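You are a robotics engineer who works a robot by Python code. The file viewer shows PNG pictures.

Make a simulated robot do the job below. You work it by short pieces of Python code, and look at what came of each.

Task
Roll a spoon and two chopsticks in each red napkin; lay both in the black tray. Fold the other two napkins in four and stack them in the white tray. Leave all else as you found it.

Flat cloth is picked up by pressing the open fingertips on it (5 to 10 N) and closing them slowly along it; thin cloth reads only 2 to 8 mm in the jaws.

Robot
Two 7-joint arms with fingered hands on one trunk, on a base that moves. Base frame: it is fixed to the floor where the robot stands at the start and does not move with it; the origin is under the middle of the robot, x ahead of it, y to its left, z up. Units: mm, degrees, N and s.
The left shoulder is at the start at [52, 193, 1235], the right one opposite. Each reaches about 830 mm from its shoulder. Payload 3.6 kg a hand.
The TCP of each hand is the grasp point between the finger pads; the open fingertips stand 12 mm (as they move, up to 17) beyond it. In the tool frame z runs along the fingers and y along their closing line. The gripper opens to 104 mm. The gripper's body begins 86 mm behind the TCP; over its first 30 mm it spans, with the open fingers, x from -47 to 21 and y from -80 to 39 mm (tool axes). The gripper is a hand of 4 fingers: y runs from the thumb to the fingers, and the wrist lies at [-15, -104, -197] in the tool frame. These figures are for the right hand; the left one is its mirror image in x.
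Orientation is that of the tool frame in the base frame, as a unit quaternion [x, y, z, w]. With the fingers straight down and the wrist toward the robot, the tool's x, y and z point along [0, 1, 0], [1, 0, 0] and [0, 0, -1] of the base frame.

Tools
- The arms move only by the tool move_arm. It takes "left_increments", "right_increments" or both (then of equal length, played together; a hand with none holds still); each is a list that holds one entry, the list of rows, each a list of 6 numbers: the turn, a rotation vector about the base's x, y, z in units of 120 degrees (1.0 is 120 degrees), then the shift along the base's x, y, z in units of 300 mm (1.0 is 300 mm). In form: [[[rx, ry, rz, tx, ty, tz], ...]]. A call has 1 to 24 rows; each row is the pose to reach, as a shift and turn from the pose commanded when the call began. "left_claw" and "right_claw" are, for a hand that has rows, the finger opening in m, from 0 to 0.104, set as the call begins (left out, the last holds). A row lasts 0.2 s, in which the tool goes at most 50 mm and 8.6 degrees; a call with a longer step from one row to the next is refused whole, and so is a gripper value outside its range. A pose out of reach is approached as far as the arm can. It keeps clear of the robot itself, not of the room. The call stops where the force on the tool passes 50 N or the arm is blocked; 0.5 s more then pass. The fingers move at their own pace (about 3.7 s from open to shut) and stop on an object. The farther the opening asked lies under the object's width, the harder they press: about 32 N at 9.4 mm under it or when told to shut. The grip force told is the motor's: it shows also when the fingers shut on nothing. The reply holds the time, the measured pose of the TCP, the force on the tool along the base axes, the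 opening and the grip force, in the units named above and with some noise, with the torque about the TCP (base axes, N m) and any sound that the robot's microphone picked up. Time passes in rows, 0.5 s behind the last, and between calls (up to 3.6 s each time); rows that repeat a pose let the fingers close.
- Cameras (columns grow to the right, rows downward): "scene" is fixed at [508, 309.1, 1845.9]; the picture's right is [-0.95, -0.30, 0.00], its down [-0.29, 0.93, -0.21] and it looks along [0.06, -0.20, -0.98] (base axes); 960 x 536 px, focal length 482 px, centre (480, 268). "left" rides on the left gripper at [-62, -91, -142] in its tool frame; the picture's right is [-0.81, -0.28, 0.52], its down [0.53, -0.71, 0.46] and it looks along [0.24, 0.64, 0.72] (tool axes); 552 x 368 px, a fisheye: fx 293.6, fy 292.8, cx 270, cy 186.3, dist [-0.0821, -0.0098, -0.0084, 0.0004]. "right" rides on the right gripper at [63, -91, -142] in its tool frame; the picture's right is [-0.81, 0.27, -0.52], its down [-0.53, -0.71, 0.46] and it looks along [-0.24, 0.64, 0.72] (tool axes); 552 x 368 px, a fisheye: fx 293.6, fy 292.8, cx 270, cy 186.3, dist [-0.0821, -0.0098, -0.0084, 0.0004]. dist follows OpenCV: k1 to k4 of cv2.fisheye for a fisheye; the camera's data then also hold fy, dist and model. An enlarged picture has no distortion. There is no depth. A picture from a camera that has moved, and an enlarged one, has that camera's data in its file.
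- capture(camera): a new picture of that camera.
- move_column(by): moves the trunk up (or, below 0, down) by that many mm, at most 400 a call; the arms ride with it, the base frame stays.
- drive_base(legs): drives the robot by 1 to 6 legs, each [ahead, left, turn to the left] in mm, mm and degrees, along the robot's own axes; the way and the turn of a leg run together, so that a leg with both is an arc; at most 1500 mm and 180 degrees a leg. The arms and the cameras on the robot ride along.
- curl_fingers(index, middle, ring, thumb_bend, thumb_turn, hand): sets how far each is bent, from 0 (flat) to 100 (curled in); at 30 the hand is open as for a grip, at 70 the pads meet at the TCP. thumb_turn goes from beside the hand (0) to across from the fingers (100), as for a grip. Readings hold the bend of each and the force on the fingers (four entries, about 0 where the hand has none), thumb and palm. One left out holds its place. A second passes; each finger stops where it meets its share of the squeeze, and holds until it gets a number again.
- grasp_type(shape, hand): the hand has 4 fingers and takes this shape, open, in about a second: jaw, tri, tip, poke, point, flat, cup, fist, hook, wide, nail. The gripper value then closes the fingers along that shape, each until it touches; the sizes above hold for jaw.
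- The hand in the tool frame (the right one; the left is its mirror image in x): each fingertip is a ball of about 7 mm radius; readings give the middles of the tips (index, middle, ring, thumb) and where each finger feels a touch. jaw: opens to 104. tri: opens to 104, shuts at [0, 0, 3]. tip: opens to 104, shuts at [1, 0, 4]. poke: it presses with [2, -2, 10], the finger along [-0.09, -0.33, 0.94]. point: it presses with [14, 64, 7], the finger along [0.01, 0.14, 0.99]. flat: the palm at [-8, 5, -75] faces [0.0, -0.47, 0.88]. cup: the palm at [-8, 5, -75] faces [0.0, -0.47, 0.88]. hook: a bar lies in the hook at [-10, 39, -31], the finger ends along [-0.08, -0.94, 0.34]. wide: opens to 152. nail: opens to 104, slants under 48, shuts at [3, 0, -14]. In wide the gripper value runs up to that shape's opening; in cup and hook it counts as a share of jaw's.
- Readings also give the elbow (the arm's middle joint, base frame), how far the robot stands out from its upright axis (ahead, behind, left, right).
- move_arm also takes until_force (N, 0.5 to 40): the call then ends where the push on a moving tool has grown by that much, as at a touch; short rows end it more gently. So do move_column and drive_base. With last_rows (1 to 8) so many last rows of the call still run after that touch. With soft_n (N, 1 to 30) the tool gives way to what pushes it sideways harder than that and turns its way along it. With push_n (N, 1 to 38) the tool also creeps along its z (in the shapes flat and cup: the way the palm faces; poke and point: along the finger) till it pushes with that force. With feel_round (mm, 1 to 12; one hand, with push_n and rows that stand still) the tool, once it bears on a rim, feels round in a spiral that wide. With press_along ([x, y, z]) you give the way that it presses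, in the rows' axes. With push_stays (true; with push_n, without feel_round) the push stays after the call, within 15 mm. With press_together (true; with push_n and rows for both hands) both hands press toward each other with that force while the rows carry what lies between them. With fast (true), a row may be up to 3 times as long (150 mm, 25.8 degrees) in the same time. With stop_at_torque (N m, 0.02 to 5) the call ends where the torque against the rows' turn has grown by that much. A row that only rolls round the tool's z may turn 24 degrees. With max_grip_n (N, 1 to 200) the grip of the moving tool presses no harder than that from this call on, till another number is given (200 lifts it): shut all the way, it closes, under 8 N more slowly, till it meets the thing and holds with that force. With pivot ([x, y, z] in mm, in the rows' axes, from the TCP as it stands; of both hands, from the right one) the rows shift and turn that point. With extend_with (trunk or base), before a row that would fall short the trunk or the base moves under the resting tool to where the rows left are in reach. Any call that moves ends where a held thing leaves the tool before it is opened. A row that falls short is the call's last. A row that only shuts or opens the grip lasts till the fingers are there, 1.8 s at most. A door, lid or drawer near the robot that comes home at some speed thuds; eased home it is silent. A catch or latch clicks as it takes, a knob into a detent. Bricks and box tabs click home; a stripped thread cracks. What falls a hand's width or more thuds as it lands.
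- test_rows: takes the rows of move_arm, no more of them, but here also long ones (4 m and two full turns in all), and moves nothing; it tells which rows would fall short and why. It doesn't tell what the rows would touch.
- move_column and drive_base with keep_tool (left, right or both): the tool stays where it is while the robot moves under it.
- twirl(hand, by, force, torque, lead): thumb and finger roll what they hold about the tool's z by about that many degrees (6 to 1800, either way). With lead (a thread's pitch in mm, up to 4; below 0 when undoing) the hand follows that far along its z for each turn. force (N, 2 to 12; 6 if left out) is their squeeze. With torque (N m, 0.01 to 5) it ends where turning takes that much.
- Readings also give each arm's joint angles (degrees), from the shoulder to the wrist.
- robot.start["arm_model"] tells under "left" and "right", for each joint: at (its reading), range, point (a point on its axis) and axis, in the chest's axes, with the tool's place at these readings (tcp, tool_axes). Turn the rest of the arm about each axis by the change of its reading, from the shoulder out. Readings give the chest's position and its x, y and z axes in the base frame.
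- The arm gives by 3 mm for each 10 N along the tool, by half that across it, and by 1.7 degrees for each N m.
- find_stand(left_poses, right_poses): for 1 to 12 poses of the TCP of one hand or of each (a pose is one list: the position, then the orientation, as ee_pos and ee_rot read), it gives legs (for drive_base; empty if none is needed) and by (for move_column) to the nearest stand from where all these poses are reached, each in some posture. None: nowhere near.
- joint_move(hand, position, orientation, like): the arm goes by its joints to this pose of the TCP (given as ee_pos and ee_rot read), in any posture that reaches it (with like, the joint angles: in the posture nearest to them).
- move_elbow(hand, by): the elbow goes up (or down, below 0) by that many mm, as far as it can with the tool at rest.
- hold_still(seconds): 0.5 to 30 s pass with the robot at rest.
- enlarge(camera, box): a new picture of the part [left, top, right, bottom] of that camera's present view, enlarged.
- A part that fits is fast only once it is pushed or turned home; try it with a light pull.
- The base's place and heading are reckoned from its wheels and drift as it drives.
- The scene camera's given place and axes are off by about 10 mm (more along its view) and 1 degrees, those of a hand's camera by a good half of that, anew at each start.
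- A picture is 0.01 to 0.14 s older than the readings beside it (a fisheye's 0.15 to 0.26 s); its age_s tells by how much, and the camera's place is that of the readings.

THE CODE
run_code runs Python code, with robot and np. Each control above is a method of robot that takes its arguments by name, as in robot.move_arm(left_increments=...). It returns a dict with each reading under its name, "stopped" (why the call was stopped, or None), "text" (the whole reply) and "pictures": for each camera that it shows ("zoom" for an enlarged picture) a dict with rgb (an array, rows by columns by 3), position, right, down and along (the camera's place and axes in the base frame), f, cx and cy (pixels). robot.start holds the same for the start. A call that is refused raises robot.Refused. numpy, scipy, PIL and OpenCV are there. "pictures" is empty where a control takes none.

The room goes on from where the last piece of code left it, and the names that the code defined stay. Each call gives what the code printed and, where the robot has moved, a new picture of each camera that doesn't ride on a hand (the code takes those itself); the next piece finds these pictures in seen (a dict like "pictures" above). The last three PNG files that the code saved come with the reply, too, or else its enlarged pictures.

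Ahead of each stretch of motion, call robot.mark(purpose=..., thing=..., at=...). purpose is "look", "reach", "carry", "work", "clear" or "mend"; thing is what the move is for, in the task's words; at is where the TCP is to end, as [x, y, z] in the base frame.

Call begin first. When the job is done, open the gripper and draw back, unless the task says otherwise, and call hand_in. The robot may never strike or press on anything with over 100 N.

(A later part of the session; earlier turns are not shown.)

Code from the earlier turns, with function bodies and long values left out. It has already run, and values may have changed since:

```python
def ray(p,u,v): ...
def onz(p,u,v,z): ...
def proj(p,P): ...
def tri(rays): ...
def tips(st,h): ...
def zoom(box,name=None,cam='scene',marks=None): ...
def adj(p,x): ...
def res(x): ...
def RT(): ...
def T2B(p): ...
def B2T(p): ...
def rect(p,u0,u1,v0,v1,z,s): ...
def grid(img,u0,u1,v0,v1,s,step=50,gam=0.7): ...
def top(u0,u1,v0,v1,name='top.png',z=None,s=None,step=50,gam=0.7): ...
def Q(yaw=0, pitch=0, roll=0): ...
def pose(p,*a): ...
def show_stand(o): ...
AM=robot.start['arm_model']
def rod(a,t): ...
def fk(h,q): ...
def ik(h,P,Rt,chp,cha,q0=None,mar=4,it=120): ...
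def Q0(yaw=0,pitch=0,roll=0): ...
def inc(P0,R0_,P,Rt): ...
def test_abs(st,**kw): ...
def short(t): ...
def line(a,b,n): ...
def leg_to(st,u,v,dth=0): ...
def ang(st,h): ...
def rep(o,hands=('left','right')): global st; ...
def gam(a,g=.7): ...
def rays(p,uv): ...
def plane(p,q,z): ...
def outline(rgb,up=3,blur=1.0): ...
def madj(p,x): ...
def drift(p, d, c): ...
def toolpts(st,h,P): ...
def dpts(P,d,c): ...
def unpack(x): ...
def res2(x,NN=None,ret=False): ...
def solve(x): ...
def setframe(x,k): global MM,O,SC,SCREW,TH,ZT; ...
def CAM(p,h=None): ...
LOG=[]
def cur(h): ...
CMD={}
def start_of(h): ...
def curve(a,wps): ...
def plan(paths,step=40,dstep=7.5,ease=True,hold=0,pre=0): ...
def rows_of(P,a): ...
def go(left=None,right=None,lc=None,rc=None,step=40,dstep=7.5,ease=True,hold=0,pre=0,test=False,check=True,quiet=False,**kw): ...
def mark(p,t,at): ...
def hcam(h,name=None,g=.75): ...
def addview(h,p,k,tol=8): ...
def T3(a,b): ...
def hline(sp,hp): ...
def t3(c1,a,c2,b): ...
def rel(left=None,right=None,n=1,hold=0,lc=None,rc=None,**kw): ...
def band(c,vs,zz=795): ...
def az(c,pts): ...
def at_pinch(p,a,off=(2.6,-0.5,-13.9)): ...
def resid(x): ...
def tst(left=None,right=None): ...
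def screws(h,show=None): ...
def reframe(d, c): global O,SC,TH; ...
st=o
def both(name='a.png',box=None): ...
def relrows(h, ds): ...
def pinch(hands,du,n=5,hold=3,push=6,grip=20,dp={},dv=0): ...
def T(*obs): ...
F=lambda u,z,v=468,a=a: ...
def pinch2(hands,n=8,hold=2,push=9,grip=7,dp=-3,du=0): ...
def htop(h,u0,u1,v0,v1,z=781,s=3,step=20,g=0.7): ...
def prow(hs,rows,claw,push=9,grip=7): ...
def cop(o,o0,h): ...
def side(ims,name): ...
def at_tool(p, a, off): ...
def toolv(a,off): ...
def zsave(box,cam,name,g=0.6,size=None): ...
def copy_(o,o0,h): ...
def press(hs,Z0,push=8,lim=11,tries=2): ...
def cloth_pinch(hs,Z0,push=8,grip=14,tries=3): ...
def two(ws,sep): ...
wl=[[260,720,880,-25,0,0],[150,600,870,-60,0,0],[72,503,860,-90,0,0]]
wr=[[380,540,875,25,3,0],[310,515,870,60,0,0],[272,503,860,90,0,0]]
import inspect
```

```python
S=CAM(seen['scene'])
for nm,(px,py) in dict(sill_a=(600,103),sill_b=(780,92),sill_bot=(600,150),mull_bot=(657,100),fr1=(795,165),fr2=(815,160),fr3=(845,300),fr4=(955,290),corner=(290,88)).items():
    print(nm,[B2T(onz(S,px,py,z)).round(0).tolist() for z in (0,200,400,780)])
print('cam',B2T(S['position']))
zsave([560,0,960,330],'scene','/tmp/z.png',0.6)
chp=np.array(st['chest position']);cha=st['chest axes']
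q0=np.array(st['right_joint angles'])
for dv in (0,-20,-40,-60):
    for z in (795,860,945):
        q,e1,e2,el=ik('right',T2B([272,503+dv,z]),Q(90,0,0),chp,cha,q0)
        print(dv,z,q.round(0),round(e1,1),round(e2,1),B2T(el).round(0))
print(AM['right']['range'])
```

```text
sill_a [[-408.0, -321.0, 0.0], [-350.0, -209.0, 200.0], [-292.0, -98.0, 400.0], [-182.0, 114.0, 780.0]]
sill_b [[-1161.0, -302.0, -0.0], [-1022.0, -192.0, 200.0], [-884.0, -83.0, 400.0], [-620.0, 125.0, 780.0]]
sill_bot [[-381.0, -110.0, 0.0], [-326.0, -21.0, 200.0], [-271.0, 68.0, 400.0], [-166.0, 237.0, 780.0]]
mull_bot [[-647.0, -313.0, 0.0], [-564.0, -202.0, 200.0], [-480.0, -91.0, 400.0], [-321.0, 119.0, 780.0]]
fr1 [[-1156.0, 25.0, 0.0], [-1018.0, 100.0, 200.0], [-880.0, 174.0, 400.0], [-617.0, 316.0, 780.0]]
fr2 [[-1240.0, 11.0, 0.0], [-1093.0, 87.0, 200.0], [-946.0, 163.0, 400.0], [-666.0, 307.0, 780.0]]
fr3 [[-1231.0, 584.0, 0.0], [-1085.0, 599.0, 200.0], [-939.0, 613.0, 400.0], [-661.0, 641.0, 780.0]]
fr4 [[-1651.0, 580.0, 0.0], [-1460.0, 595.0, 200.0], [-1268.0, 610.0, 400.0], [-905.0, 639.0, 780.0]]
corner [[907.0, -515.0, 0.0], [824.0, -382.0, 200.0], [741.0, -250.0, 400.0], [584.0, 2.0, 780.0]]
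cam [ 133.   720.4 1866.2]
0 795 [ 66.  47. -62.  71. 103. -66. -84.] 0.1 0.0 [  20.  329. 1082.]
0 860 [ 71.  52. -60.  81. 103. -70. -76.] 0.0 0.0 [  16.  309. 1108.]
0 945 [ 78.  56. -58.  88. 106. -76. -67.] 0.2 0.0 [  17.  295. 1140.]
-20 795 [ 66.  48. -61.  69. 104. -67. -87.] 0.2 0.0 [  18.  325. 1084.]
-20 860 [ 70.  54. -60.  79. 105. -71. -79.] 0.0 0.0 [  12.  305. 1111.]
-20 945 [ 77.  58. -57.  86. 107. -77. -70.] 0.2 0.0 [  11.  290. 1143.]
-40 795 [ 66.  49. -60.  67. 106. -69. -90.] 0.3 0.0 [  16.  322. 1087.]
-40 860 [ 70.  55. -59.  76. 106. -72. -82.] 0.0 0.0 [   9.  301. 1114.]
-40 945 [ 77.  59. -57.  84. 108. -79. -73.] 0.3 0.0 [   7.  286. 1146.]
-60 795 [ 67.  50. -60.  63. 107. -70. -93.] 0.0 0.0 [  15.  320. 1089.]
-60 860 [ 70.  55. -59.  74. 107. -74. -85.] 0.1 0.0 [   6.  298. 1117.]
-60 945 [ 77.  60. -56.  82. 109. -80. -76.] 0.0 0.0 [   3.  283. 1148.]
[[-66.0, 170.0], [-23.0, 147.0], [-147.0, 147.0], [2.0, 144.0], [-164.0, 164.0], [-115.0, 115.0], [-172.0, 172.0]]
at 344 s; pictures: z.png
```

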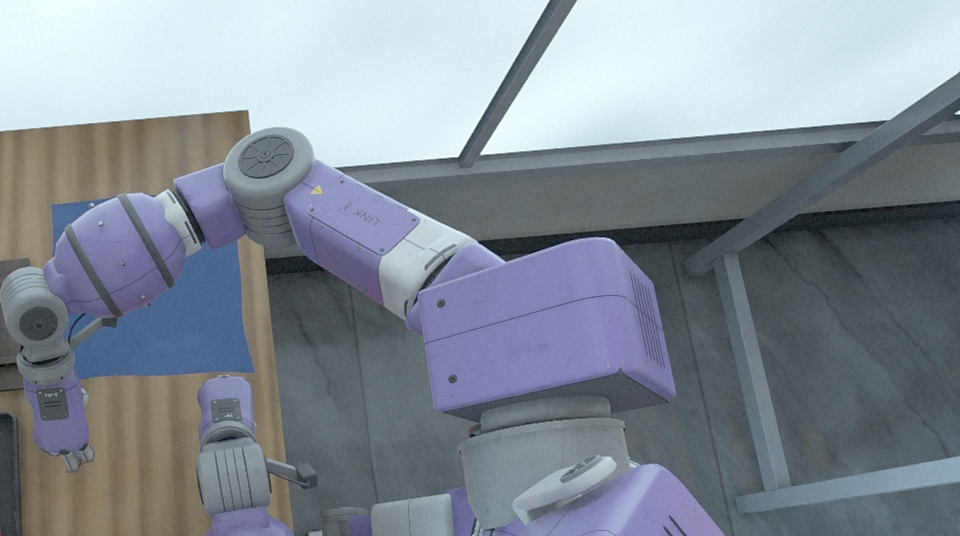

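```python
for dv in (-25,-40):
    go(left=[[72,503+dv,795,-90,0,0]],right=[[272,503+dv,795,90,0,0]],test=True)
    go(left=[[72,503+dv,795,-90,0,0],[72,503+dv+60,940,-90,0,0]],right=[[272,503+dv,795,90,0,0],[272,503+dv+60,940,90,0,0]],test=True)
# lay-down to the left, for a stand at v=530 (offset 201)
off=201
go(left=[[72,400+off,930,-90,0,0],[72,460+off,870,-90,-10,0],[72,560+off,805,-90,-20,0]],right=[[272,400+off,930,90,0,0],[272,460+off,870,90,10,0],[272,560+off,805,90,20,0]],test=True)
print(leg_to(st,-203.8,530))
```

```text
3 rows: every row is in reach
7 rows: every row is in reach
3 rows: every row is in reach
7 rows: every row is in reach
10 rows: every row is in reach
[-0.2738019264773714, -201.1791841854363, -0.17790239831710508]
at 344 s; pictures: scene
```

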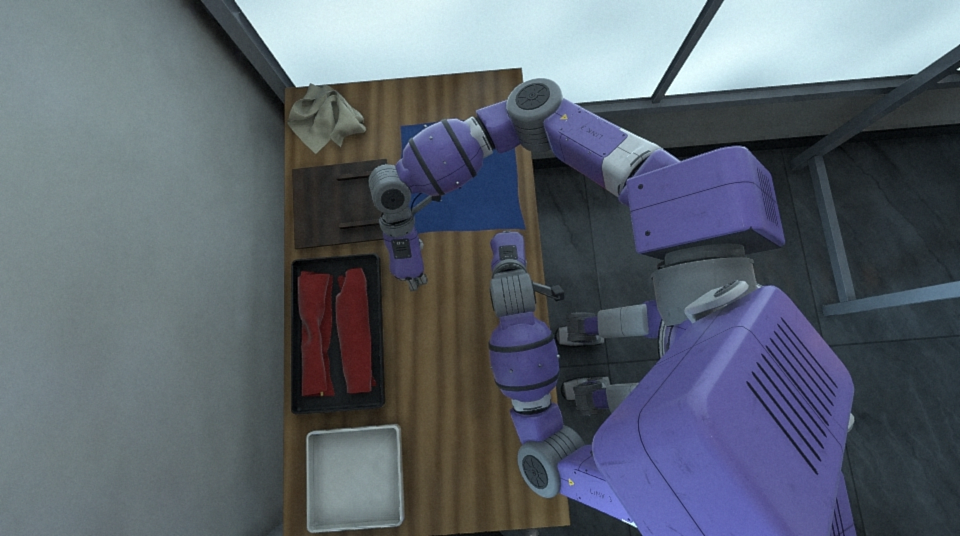

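```python
mark('reach','blue napkin',[272,302,860])
o=robot.drive_base(legs=[leg_to(st,-203.8,530)]);rep(o);CMD.clear()
print(B2T(st['right_elbow']),st['stands out'])
for h in('left','right'): screws(h,'/tmp/s_%s.png'%h)
top(-100,650,-80,700,'/tmp/all.png')
```

```text
t 345.9 stopped: None base [-206.9  538.3] -0.6
  left [ 69.9 303.4 859.6] [-90.4   0.1   0. ] F [-0.1 -0.2 -0.4] open 27.0 grip 0.0 ff [0.0, 0.0, 0.1, 0.0, 0.1, 0.0] q [ 59.  -2. -75.  98.  41. -71.  -6.]
  right [269.8 302.7 859.3] [89.8 -0.2  0.3] F [-0.3  0.   0.7] open 27.4 grip 0.1 ff [0.0, 0.0, 0.1, 0.1, 0.0, 0.0] q [ 71.  52. -60.  80. 104. -70. -76.]
[  14.3  111.5 1108. ] [540.0, 260.0, 260.0, 500.0]
left seen - told [2.6 1.2 0. ] score 10.3 at [ 83.2 314.1 983.2]
right seen - told [ 2.3 -0.7  0. ] score 7.2 at [283.7 291.1 982.8]
at 346 s; pictures: scene, s_left.png, s_right.png, all.png
```

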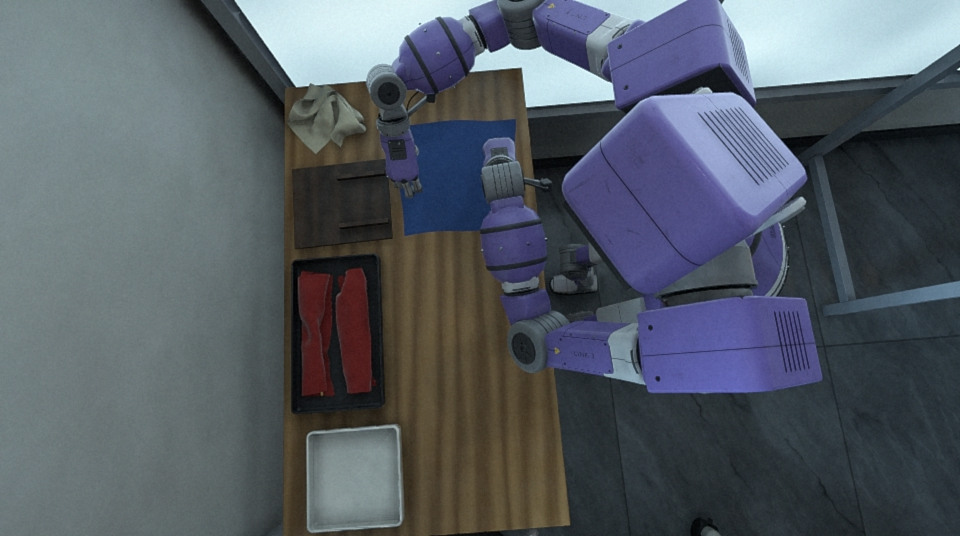

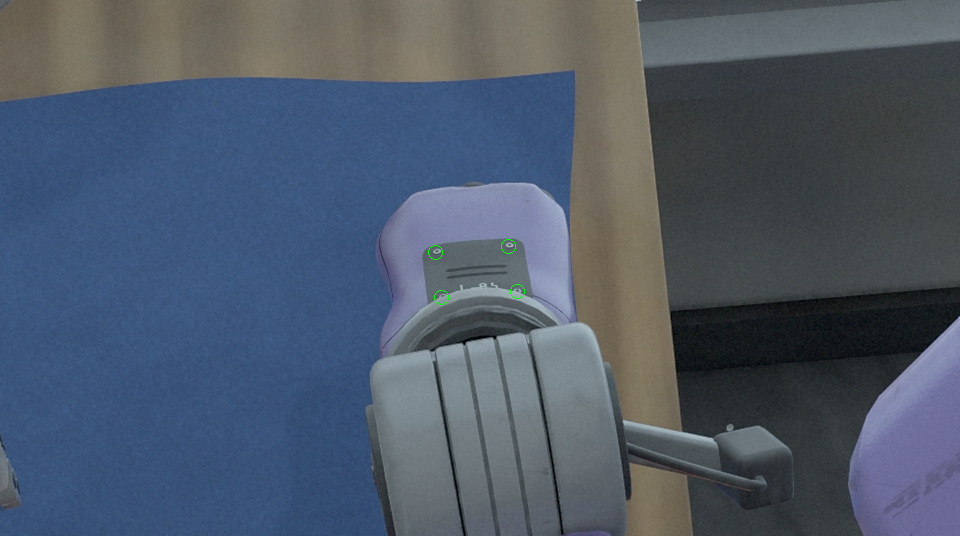

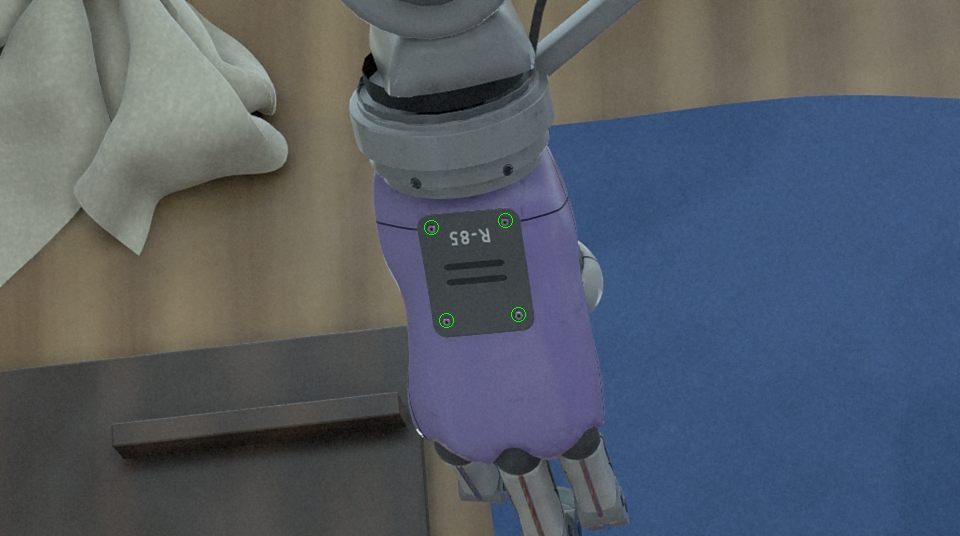

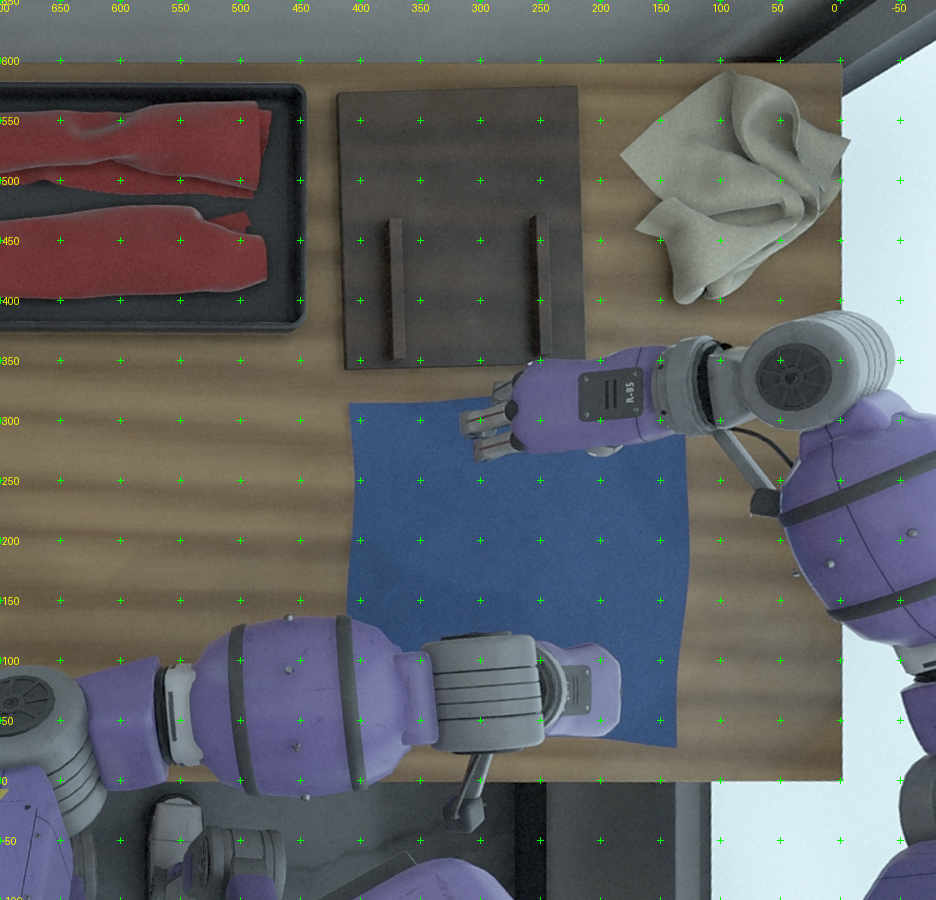

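```python
side([htop('left',0,340,100,440,z=781,s=2.2),htop('right',0,340,100,440,z=781,s=2.2)],'/tmp/h.png')
top(0,340,100,440,'/tmp/t.png',z=781,step=20)
```

```text
at 346 s; pictures: h.png, t.png
```

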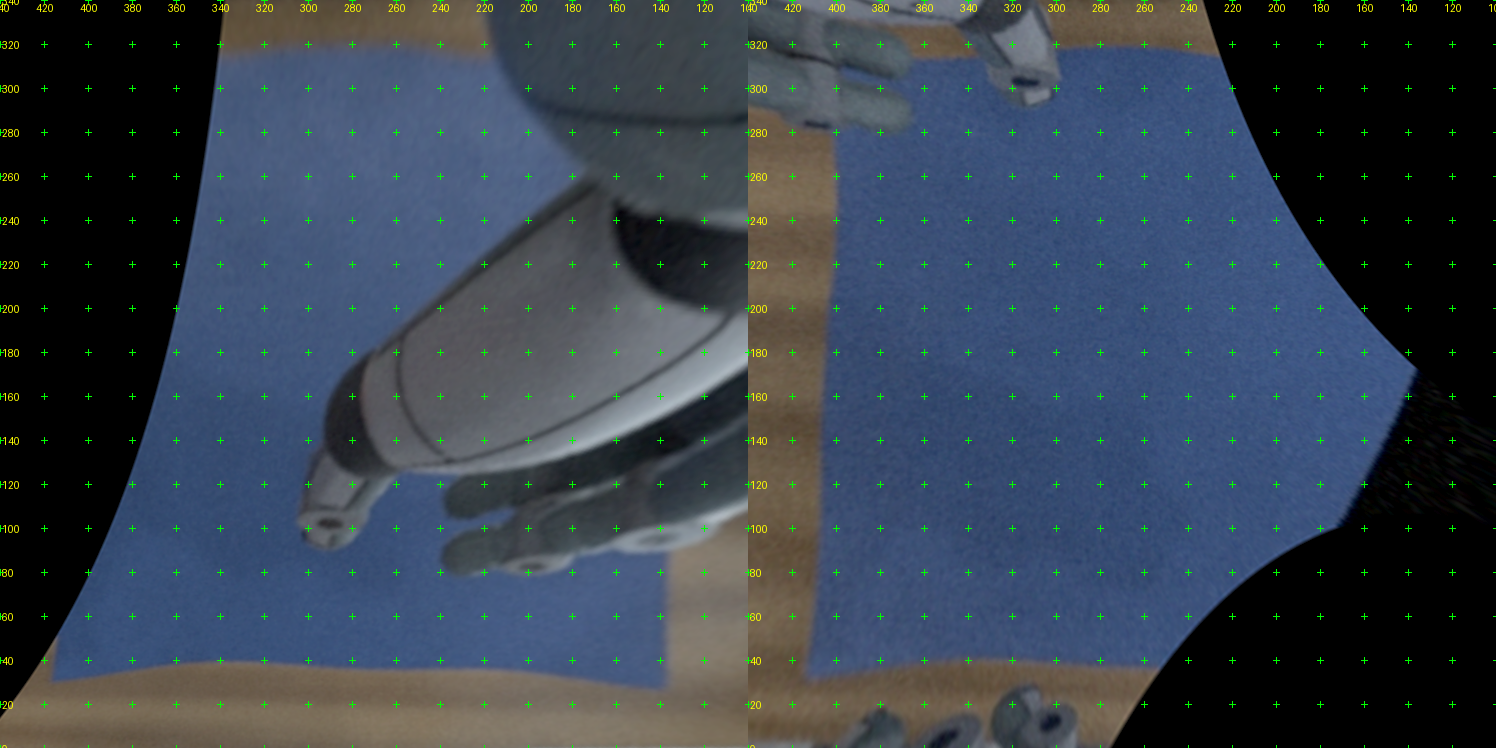

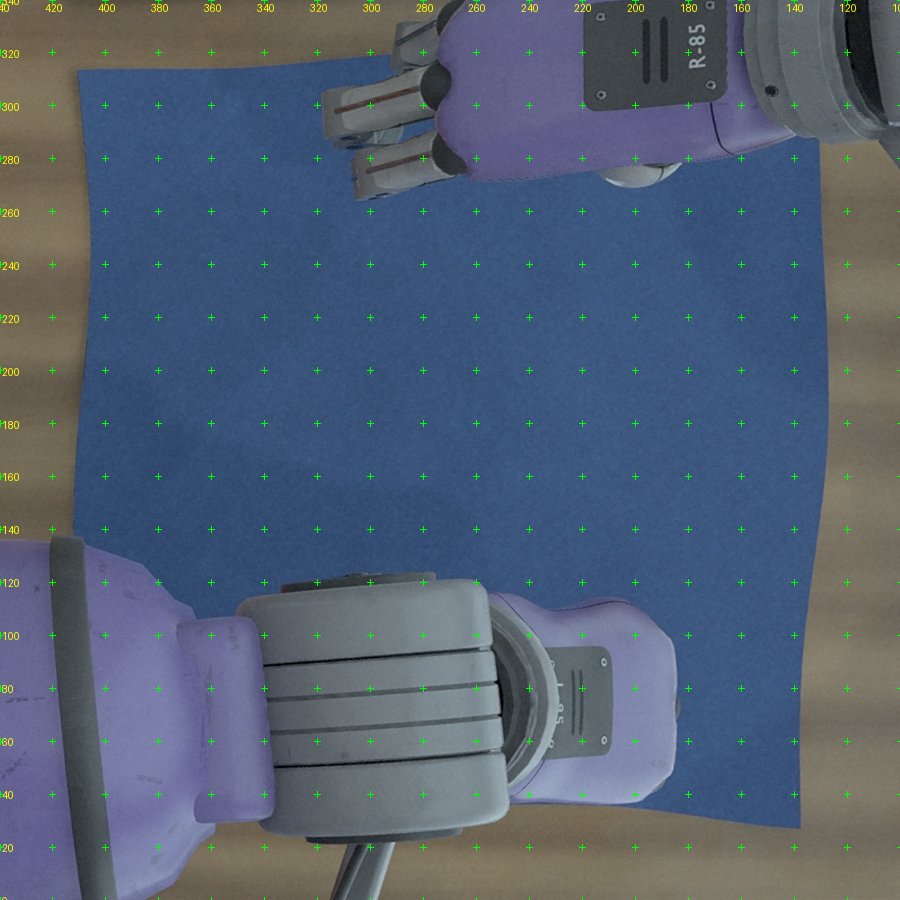

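```python
mark('reach','blue napkin',[271,269.7,792])
Z0=go(left=[[71,279,820,-92,0.3,0],[71,273.7,796,-92,0.3,0]],right=[[271,275,820,88,0.3,0],[271,269.7,796,88,0.3,0]],step=25,hold=1)
mark('work','blue napkin',[271,269.7,790])
o=cloth_pinch(['left','right'],Z0)
both('/tmp/a.png')
top(0,340,100,440,'/tmp/t.png',z=781,step=20)
```

```text
t 347.1 stopped: None base [-204.4  535.8] -0.4
  left [ 71.2 275.4 796.4] [-92.1   0.2   0. ] F [ 0.1 -0.  -0.2] open 27.0 grip 0.0 ff [0.0, 0.1, 0.1, 0.0, 0.0, 0.0] q [ 64.  -6. -87.  82.  46. -54.  -6.]
  right [270.8 271.3 796.1] [88.1  0.2  0.2] F [-0.6  0.3  0.1] open 27.4 grip 0.2 ff [0.0, 0.0, 0.1, 0.1, 0.0, 0.0] q [ 66.  49. -60.  68. 105. -67. -87.]
  > left joints allow a turn about the tool's z of: [50.0, -80.0]
  > right joints allow a turn about the tool's z of: [130.0, -100.0]
t 348.4 stopped: None base [-204.4  535.8] -0.4
  left [ 70.9 274.5 791.8] [-92.   0.   0.] F [ 0.3  1.2 10. ] open 29.2 grip 2.4 ff [0.0, 0.0, 0.0, 0.1, 6.1, 0.0] q [ 64.  -6. -87.  81.  46. -53.  -6.]
  right [270.7 272.  792.3] [88.1  0.1  0. ] F [-1.2  0.2  9.3] open 28.1 grip 0.0 ff [0.1, 0.1, 0.1, 0.0, 0.0, 0.0] q [ 66.  49. -60.  67. 105. -67. -88.]
  > left joints allow a turn about the tool's z of: [50.0, -80.0]
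  > right joints allow a turn about the tool's z of: [50.0, -100.0]
left [0.12, 0.07, 0.01] [[-7.6, 19.9, 3.3], [9.5, 20.1, 3.8], [25.0, -6.9, -55.0], [0.3, -22.0, 2.9]] [None, None, None, [-2.0, -25.3, 12.0]]
right [0.0, -0.06, 0.01] [[9.7, 20.4, 4.5], [-9.2, 20.1, 3.4], [-24.7, -7.5, -54.9], [-0.3, -22.7, 3.5]] None
left cop -13.2 10.2 p 0.0
right cop 7.2 9.2 p 0.0
t 349.4 stopped: stopped in row 3 (left hand): the held thing left the tool; the commanded pose is now the measured one base [-204.3  535.8] -0.4
  left [ 71.3 274.1 792. ] [-91.9  -0.1  -0. ] F [0.7 0.4 5.1] open 6.8 grip 0.1 ff [0.1, 0.0, 0.0, 0.1, 3.0, 0.1] q [ 64.  -6. -87.  82.  46. -54.  -6.]
  right [271.4 270.5 792.7] [88.1  0.3  0.1] F [-0.3 -0.2  0.5] open 4.7 grip 0.0 ff [0.0, 0.0, 0.0, 0.1, 0.0, 0.0] q [ 66.  49. -60.  67. 105. -67. -87.]
  > left joints allow a turn about the tool's z of: [50.0, -80.0]
  > right joints allow a turn about the tool's z of: [50.0, -100.0]
  > stopped in row 3 (left hand): the held thing left the tool; the commanded pose is now the measured one
left [-0.02, 0.06, 0.0] [[-8.1, 11.1, 4.1], [9.4, 10.0, 4.2], [25.0, -6.9, -55.0], [-0.3, -8.3, 3.4]] [None, None, None, [-4.2, -12.8, 11.6]]
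right [-0.02, -0.03, -0.01] [[9.2, 10.0, 3.3], [-9.7, 6.5, 3.1], [-24.7, -7.5, -54.9], [-0.2, -11.2, 2.8]] None
at 351 s; pictures: scene, a.png, t.png
```

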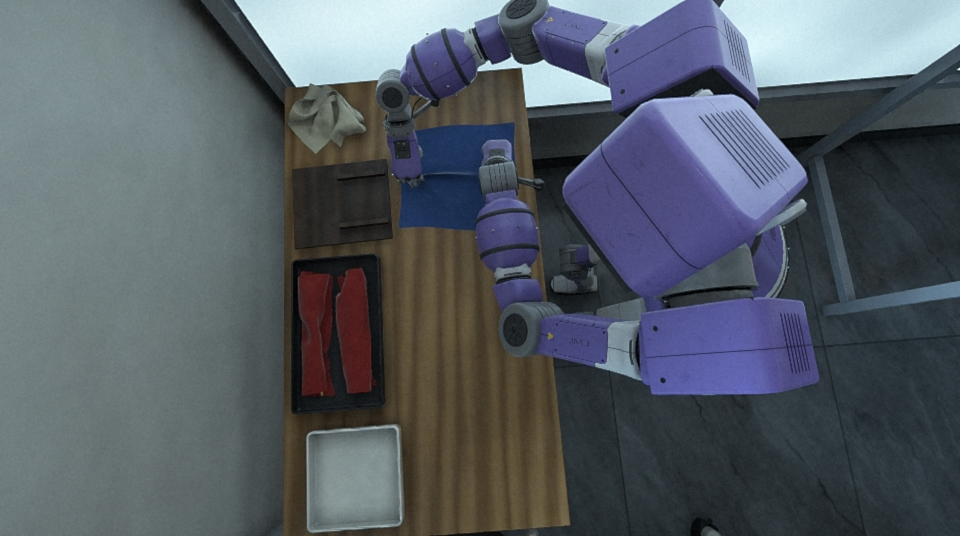

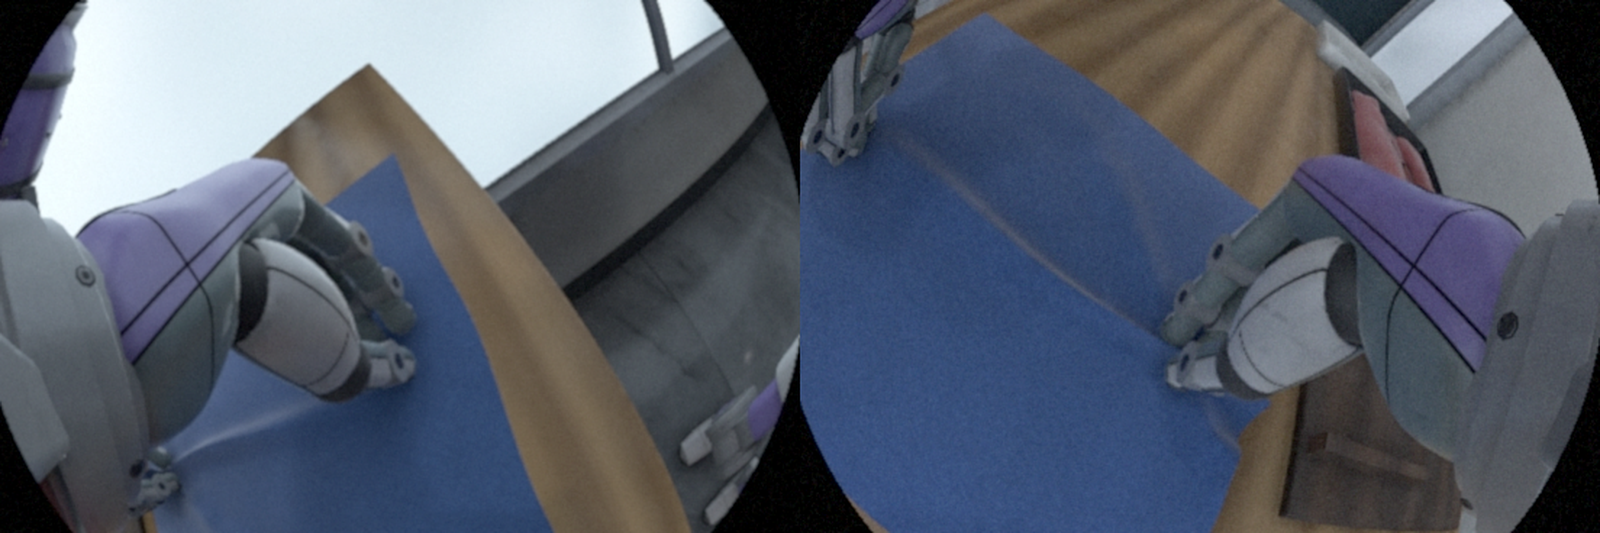

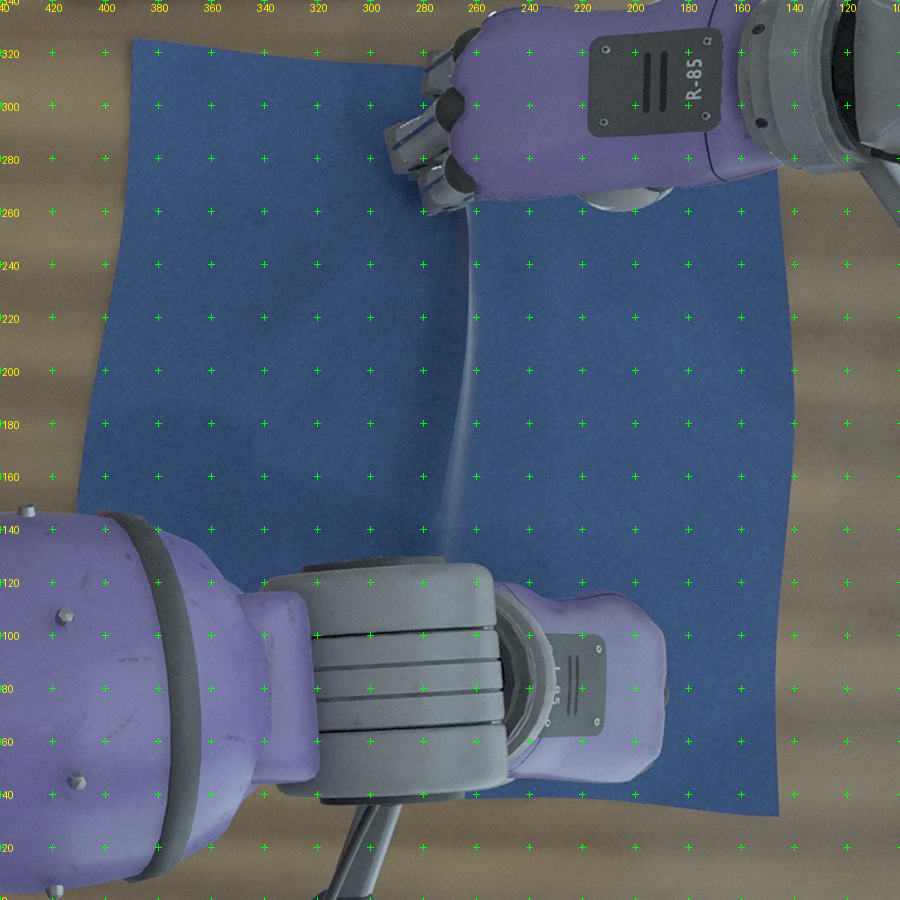

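```python
both('/tmp/a.png',[160,130,380,350])
side([htop('left',0,340,100,440,z=781,s=2.2),htop('right',0,340,100,440,z=781,s=2.2)],'/tmp/h.png')
for o_ in LOG[-30:]:
    if 'push' in o_.get('text','') or True:
        pass
print(len(LOG))
for i,o_ in enumerate(LOG):
    if o_.get('left_opening') is not None and o_['left_shape'] in('tri','jaw') and B2T(o_['left_ee_pos'])[2]<794 and o_['t']>100:
        print(i,o_['t'],'L',B2T(o_['left_ee_pos']),ang(o_,'left').round(1),o_['left_shape'],o_['left_opening'],o_['left_grip_force'],o_['left_force'],o_['left_finger forces'],o_['stopped'])
```

```text
160
57 133.2 L [320.  662.2 792.2] [-3.6 -0.  -0.3] jaw 22.3 0.0 [-0.5, -0.4, 7.7] [0.1, 0.0, 0.0, 0.0, 6.3, 0.1] None
58 135.4 L [307.5 662.4 792.8] [-3.6 -0.1 -0.2] jaw 0.0 20.1 [0.6, -0.3, 4.7] [0.0, 2.3, 0.1, 0.0, 0.0, 0.0] None
74 172.4 L [ 69.2 677.3 791.9] [-2.4 -0.9 -0.8] jaw 27.0 0.1 [-0.7, 0.8, 10.7] [0.0, 0.0, 0.1, 0.0, 9.8, 0.0] None
75 174.5 L [ 68.1 677.7 792.6] [-2.2 -3.7 -0.7] jaw 0.0 6.9 [-2.0, -1.1, 6.5] [0.0, 0.1, 0.0, 0.0, 13.1, 0.0] None
78 181.5 L [ 92.9 678.2 793.5] [-2.2 -3.1 -0.3] jaw 38.5 0.0 [-1.0, 0.6, 8.0] [0.1, 0.0, 0.0, 0.0, 1.2, 0.1] None
79 182.6 L [ 94.  678.1 792.6] [-2.3 -1.3 -0.5] jaw 39.2 0.0 [-0.3, 1.3, 9.0] [0.1, 0.0, 0.0, 0.0, 1.0, 0.0] None
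80 185.3 L [ 95.2 677.7 792.8] [-2.1 -1.3 -0.4] jaw 22.3 0.6 [2.5, 0.8, 9.8] [0.1, 0.0, 0.0, 0.2, 2.2, 0.0] None
81 186.6 L [ 95.1 677.3 791.4] [-2.   1.1 -0.5] jaw 16.6 0.3 [1.3, 1.1, 10.2] [0.1, 0.0, 0.0, 0.0, 0.1, 0.1] None
82 188.7 L [ 95.3 677.5 791.2] [-2.   1.1 -0.6] jaw 9.0 6.9 [1.1, 1.1, 9.8] [0.0, 0.1, 0.0, 0.0, 0.0, 0.0] None
83 193.4 L [ 94.8 677.9 792. ] [-2.   1.1 -0.6] jaw 2.9 13.9 [0.9, 1.1, 9.9] [0.0, 0.0, 0.0, 0.0, 0.0, 0.0] None
84 195.1 L [ 94.8 677.8 791.9] [-2.   1.2 -0.4] jaw 2.9 13.8 [-0.3, 1.1, 9.6] [0.1, 0.1, 0.1, 0.0, 0.0, 0.1] None
85 196.6 L [ 94.9 677.7 791.9] [-2.   1.2 -0.4] jaw 2.9 13.8 [-0.6, 1.3, 10.0] [0.0, 0.1, 0.1, 0.1, 0.1, 0.1] None
86 197.8 L [ 94.8 677.6 791.9] [-2.   1.2 -0.4] jaw 2.9 14.5 [-0.2, 1.2, 9.9] [0.0, 0.0, 0.0, 0.0, 0.0, 0.0] None
87 199.9 L [ 94.7 677.7 791.9] [-2.   1.2 -0.4] jaw 2.9 13.8 [-0.3, 1.0, 9.7] [0.1, 0.0, 0.0, 0.0, 0.1, 0.0] None
115 255.3 L [175.4 729.2 793.9] [-2.9 -0.1 14. ] jaw 14.0 0.2 [-0.9, 1.0, 2.2] [1.4, 0.0, 0.0, 0.1, 0.0, 0.0] None
128 283.1 L [285.5 952.1 792.2] [-0.   0.2 -0.1] jaw 27.4 0.0 [0.8, -0.5, 9.7] [0.1, 0.0, 0.1, 0.1, 0.1, 0.0] None
129 284.2 L [284.9 953.1 792.4] [-0.   0.1 -0.1] jaw 28.1 0.0 [-0.7, 0.9, 7.7] [0.0, 0.0, 0.0, 0.1, 0.1, 0.0] None
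130 285.3 L [284.8 952.7 792.2] [-0.1 -0.5 -0.2] jaw 28.1 0.0 [-0.1, 0.1, 7.9] [0.0, 0.1, 0.0, 0.0, 1.0, 0.1] None
131 286.3 L [284.8 952.6 792.6] [-0.  -0.5 -0.2] jaw 25.6 0.1 [0.1, 0.0, 8.8] [0.0, 0.1, 0.1, 0.1, 1.4, 0.0] None
132 288.4 L [284.2 951.6 793.2] [-0.1 -0.5 -0.3] jaw 0.0 14.1 [0.0, -2.6, 7.2] [0.0, 0.1, 0.1, 0.0, 1.1, 0.1] None
138 300.2 L [ 81.7 953.3 792.2] [0.1 0.1 0.1] jaw 27.4 0.0 [-0.5, 1.6, 10.4] [0.0, 0.0, 0.1, 0.0, 0.1, 0.1] None
139 302.3 L [ 81.8 952.1 792.8] [ 0.1  0.1 -0.1] jaw 0.0 13.9 [0.7, -2.2, 6.1] [0.0, 0.0, 0.0, 0.0, 1.9, 0.0] None
145 318.1 L [180.5 985.7 793.8] [-0.1  0.6  0.1] tri 46.4 0.1 [0.2, 0.2, 0.8] [0.1, 0.0, 0.0, 0.1, 0.0, 0.1] None
158 348.4 L [ 70.9 274.5 791.8] [-92.   0.   0.] tri 29.2 2.4 [-0.1, 1.2, 10.0] [0.0, 0.0, 0.0, 0.1, 6.1, 0.0] None
159 349.4 L [ 71.3 274.1 792. ] [-91.9  -0.1  -0. ] tri 6.8 0.1 [0.5, 0.6, 5.1] [0.1, 0.0, 0.0, 0.1, 3.0, 0.1] stopped in row 3 (left hand): the held thing left the tool; the commanded pose is now the measured one
at 351 s; pictures: a.png, h.png
```

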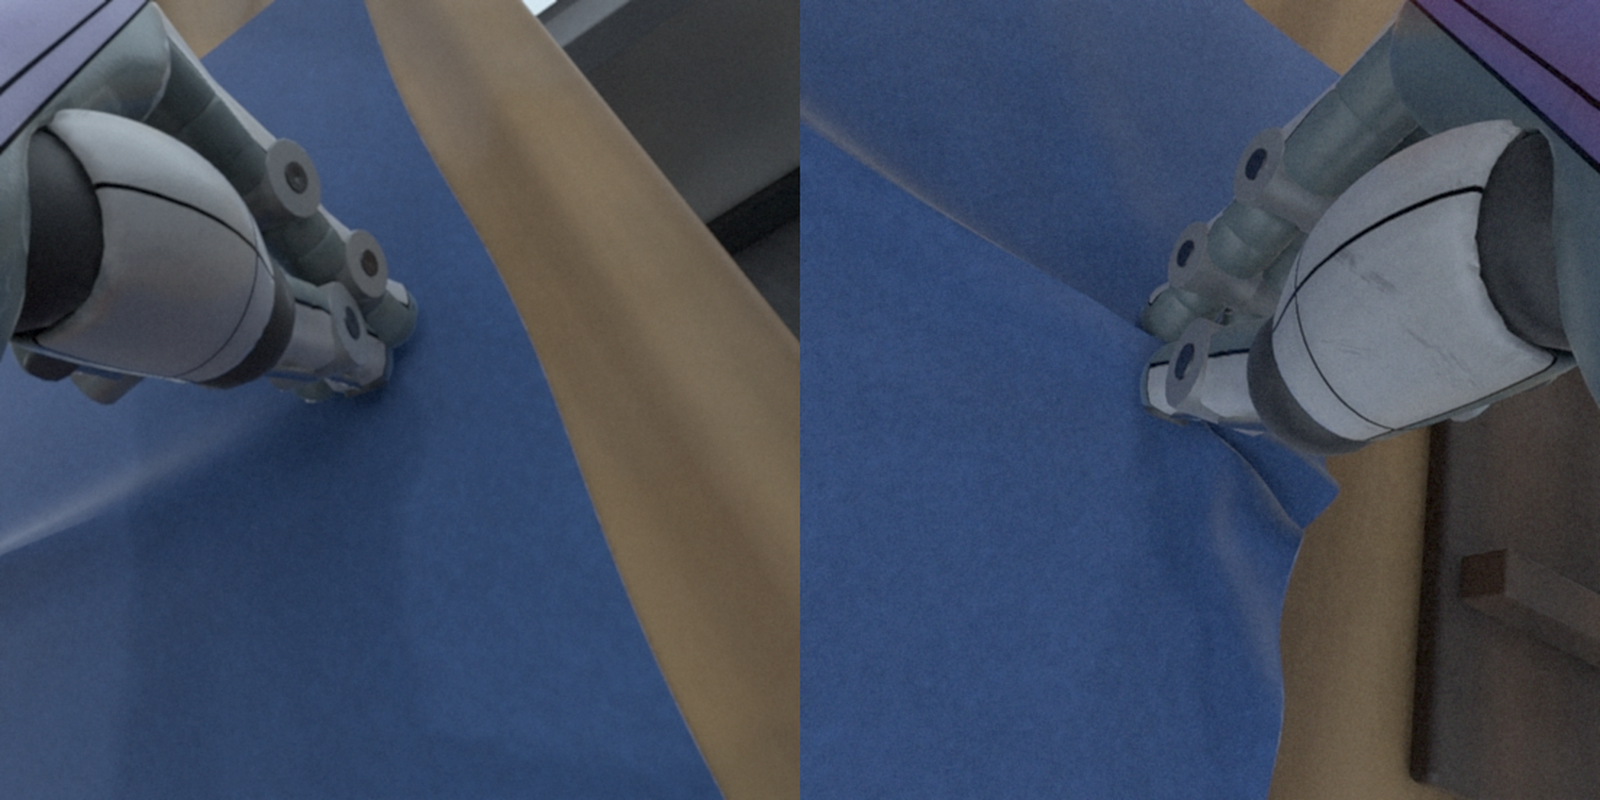

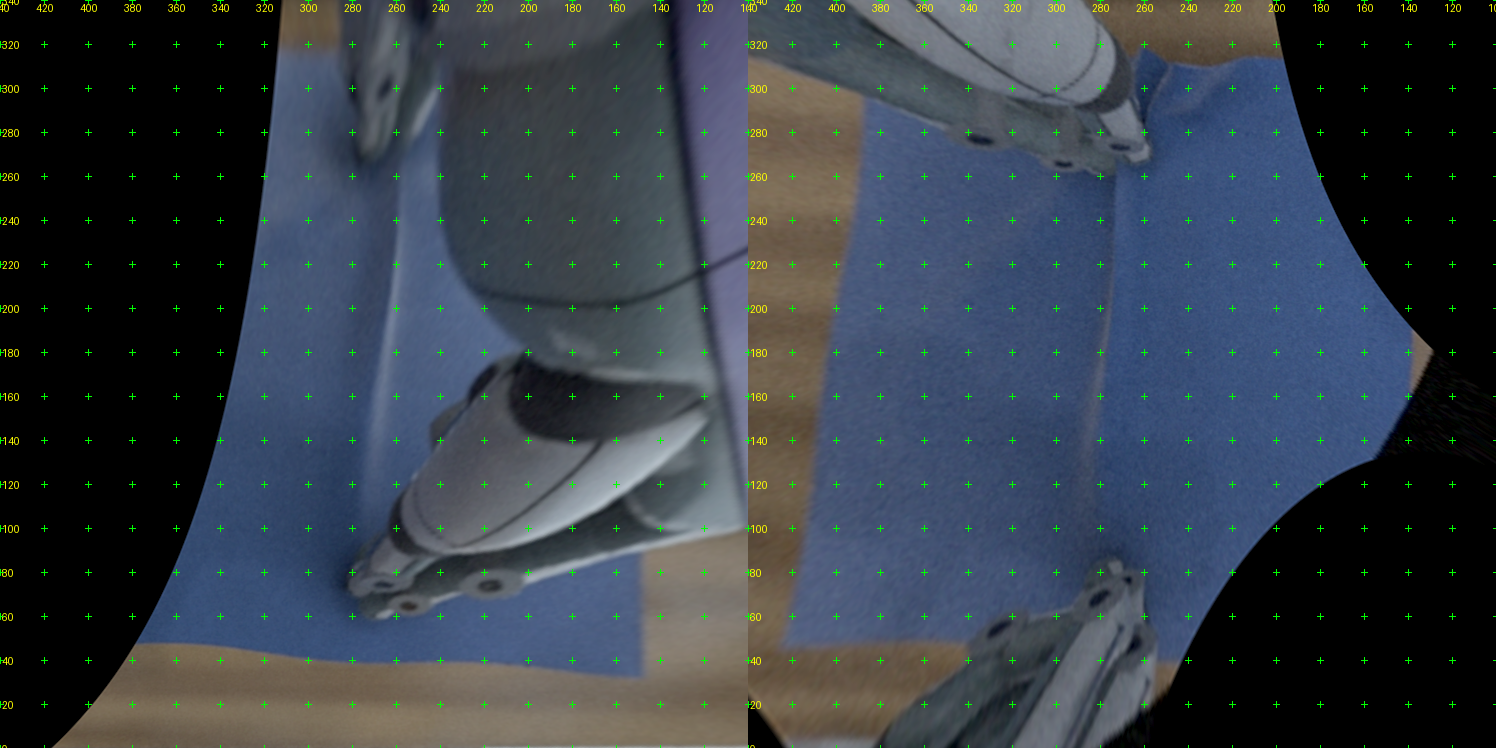

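```python
mark('mend','blue napkin',[78,283,798])
cr=cur('right')
o=go(left=[[71,274.5,803,-92,0.4,0],[78,283,800,-93,0.8,0]],right=[list(cr),list(cr)],lc=27,rc=0,step=6,hold=2,max_grip_n=14)
both('/tmp/a.png',[160,130,380,350])
side([htop('left',0,340,100,440,z=781,s=2.2),htop('right',0,340,100,440,z=781,s=2.2)],'/tmp/h.png')
```

```text
t 352.5 stopped: None base [-204.4  535.8] -0.4
  left [ 78.  283.2 797.8] [-93.    1.    0.2] F [-0.1  0.1  0.1] open 26.6 grip 0.1 ff [0.1, 0.1, 0.1, 0.0, 0.0, 0.0] q [ 65.  -5. -87.  83.  48. -55.  -8.]
  right [271.6 270.6 794. ] [88.1  0.2  0.2] F [-1.2 -0.3  4.4] open 0.0 grip 13.7 ff [0.0, 0.0, 0.0, 0.0, 0.0, 0.0] q [ 66.  49. -60.  67. 105. -67. -87.]
  > left joints allow a turn about the tool's z of: [50.0, -80.0]
  > right joints allow a turn about the tool's z of: [50.0, -100.0]
at 352 s; pictures: scene, a.png, h.png
```

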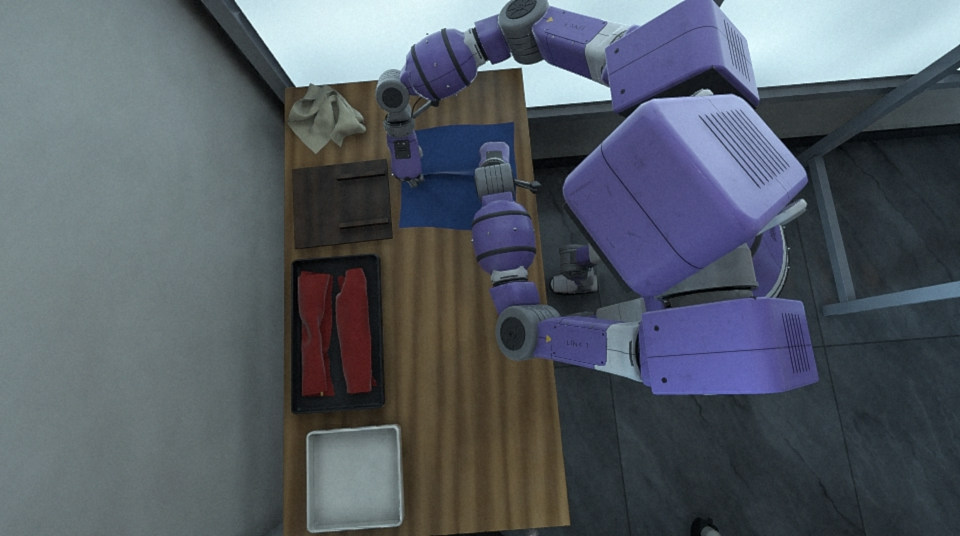

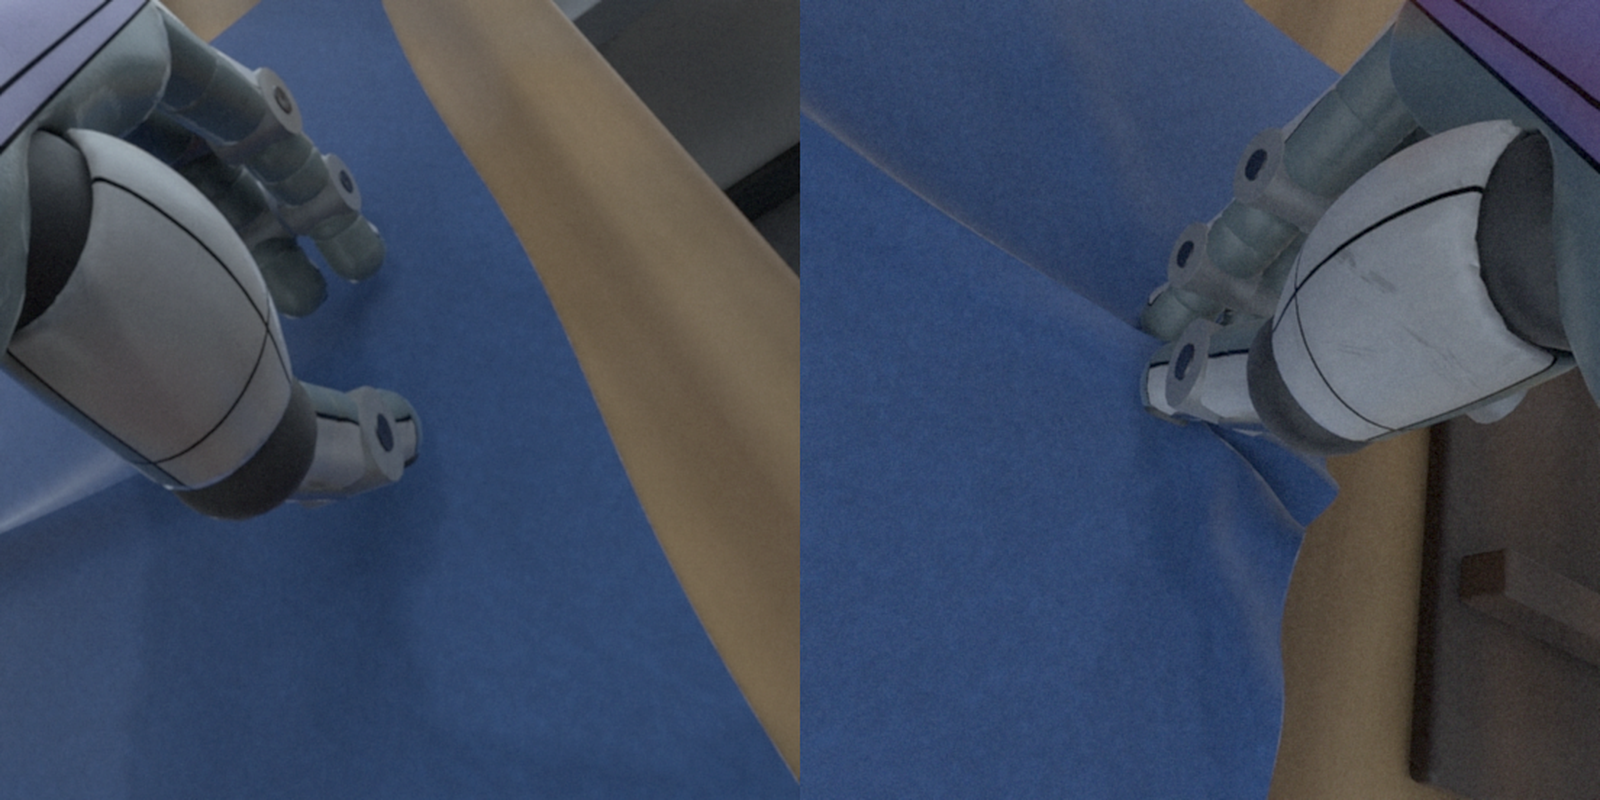

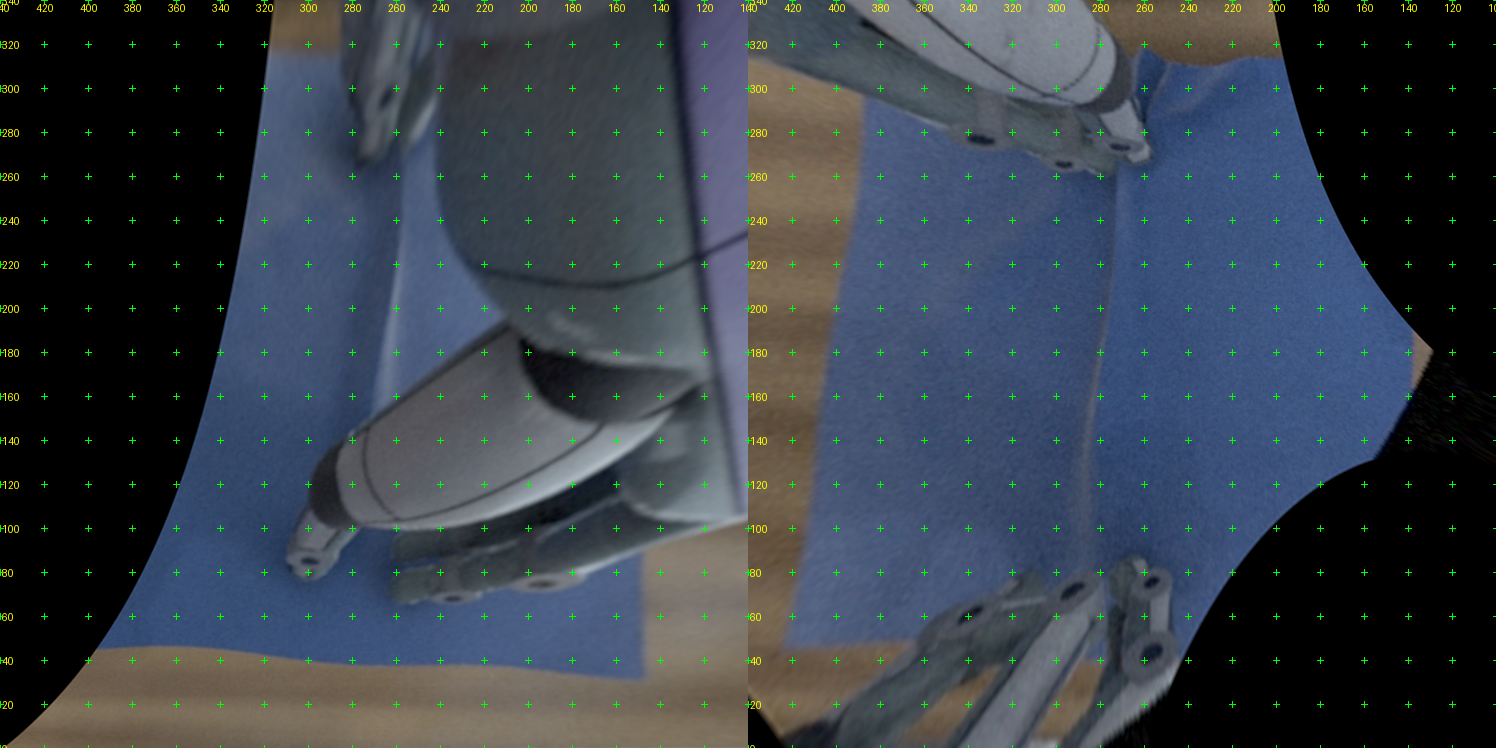

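```python
Z0=st
mark('mend','blue napkin',[78,283,791])
o=prow(['left'],[[0,0,0,0,0]]*4,None,push=7,grip=200)
print(copy_(o,Z0,'left'),cop(o,Z0,'left'))
```

```text
t 353.8 stopped: None base [-204.4  535.8] -0.4
  left [ 77.4 282.1 791.9] [-93.    0.5   0.1] F [-0.5 -0.   7.1] open 28.4 grip 0.1 ff [0.1, 0.0, 0.0, 0.0, 0.6, 0.1] q [ 64.  -5. -87.  82.  48. -54.  -9.]
  > left joints allow a turn about the tool's z of: [50.0, -80.0]
left [-0.09, 0.01, 0.0] [[-7.4, 19.1, 2.9], [8.7, 20.0, 3.0], [25.0, -6.9, -55.0], [-0.6, -22.4, 3.6]] [None, None, None, [-3.6, -25.3, 11.8]]
(np.float64(11.589936889929046), np.float64(7.001640596147323)) cop x -5 y 12  F [-0.5, 0.1, -7.0] M [-0.09, 0.01, 0.0] M0 [0.0, 0.0, 0.02]
at 354 s; pictures: scene
```

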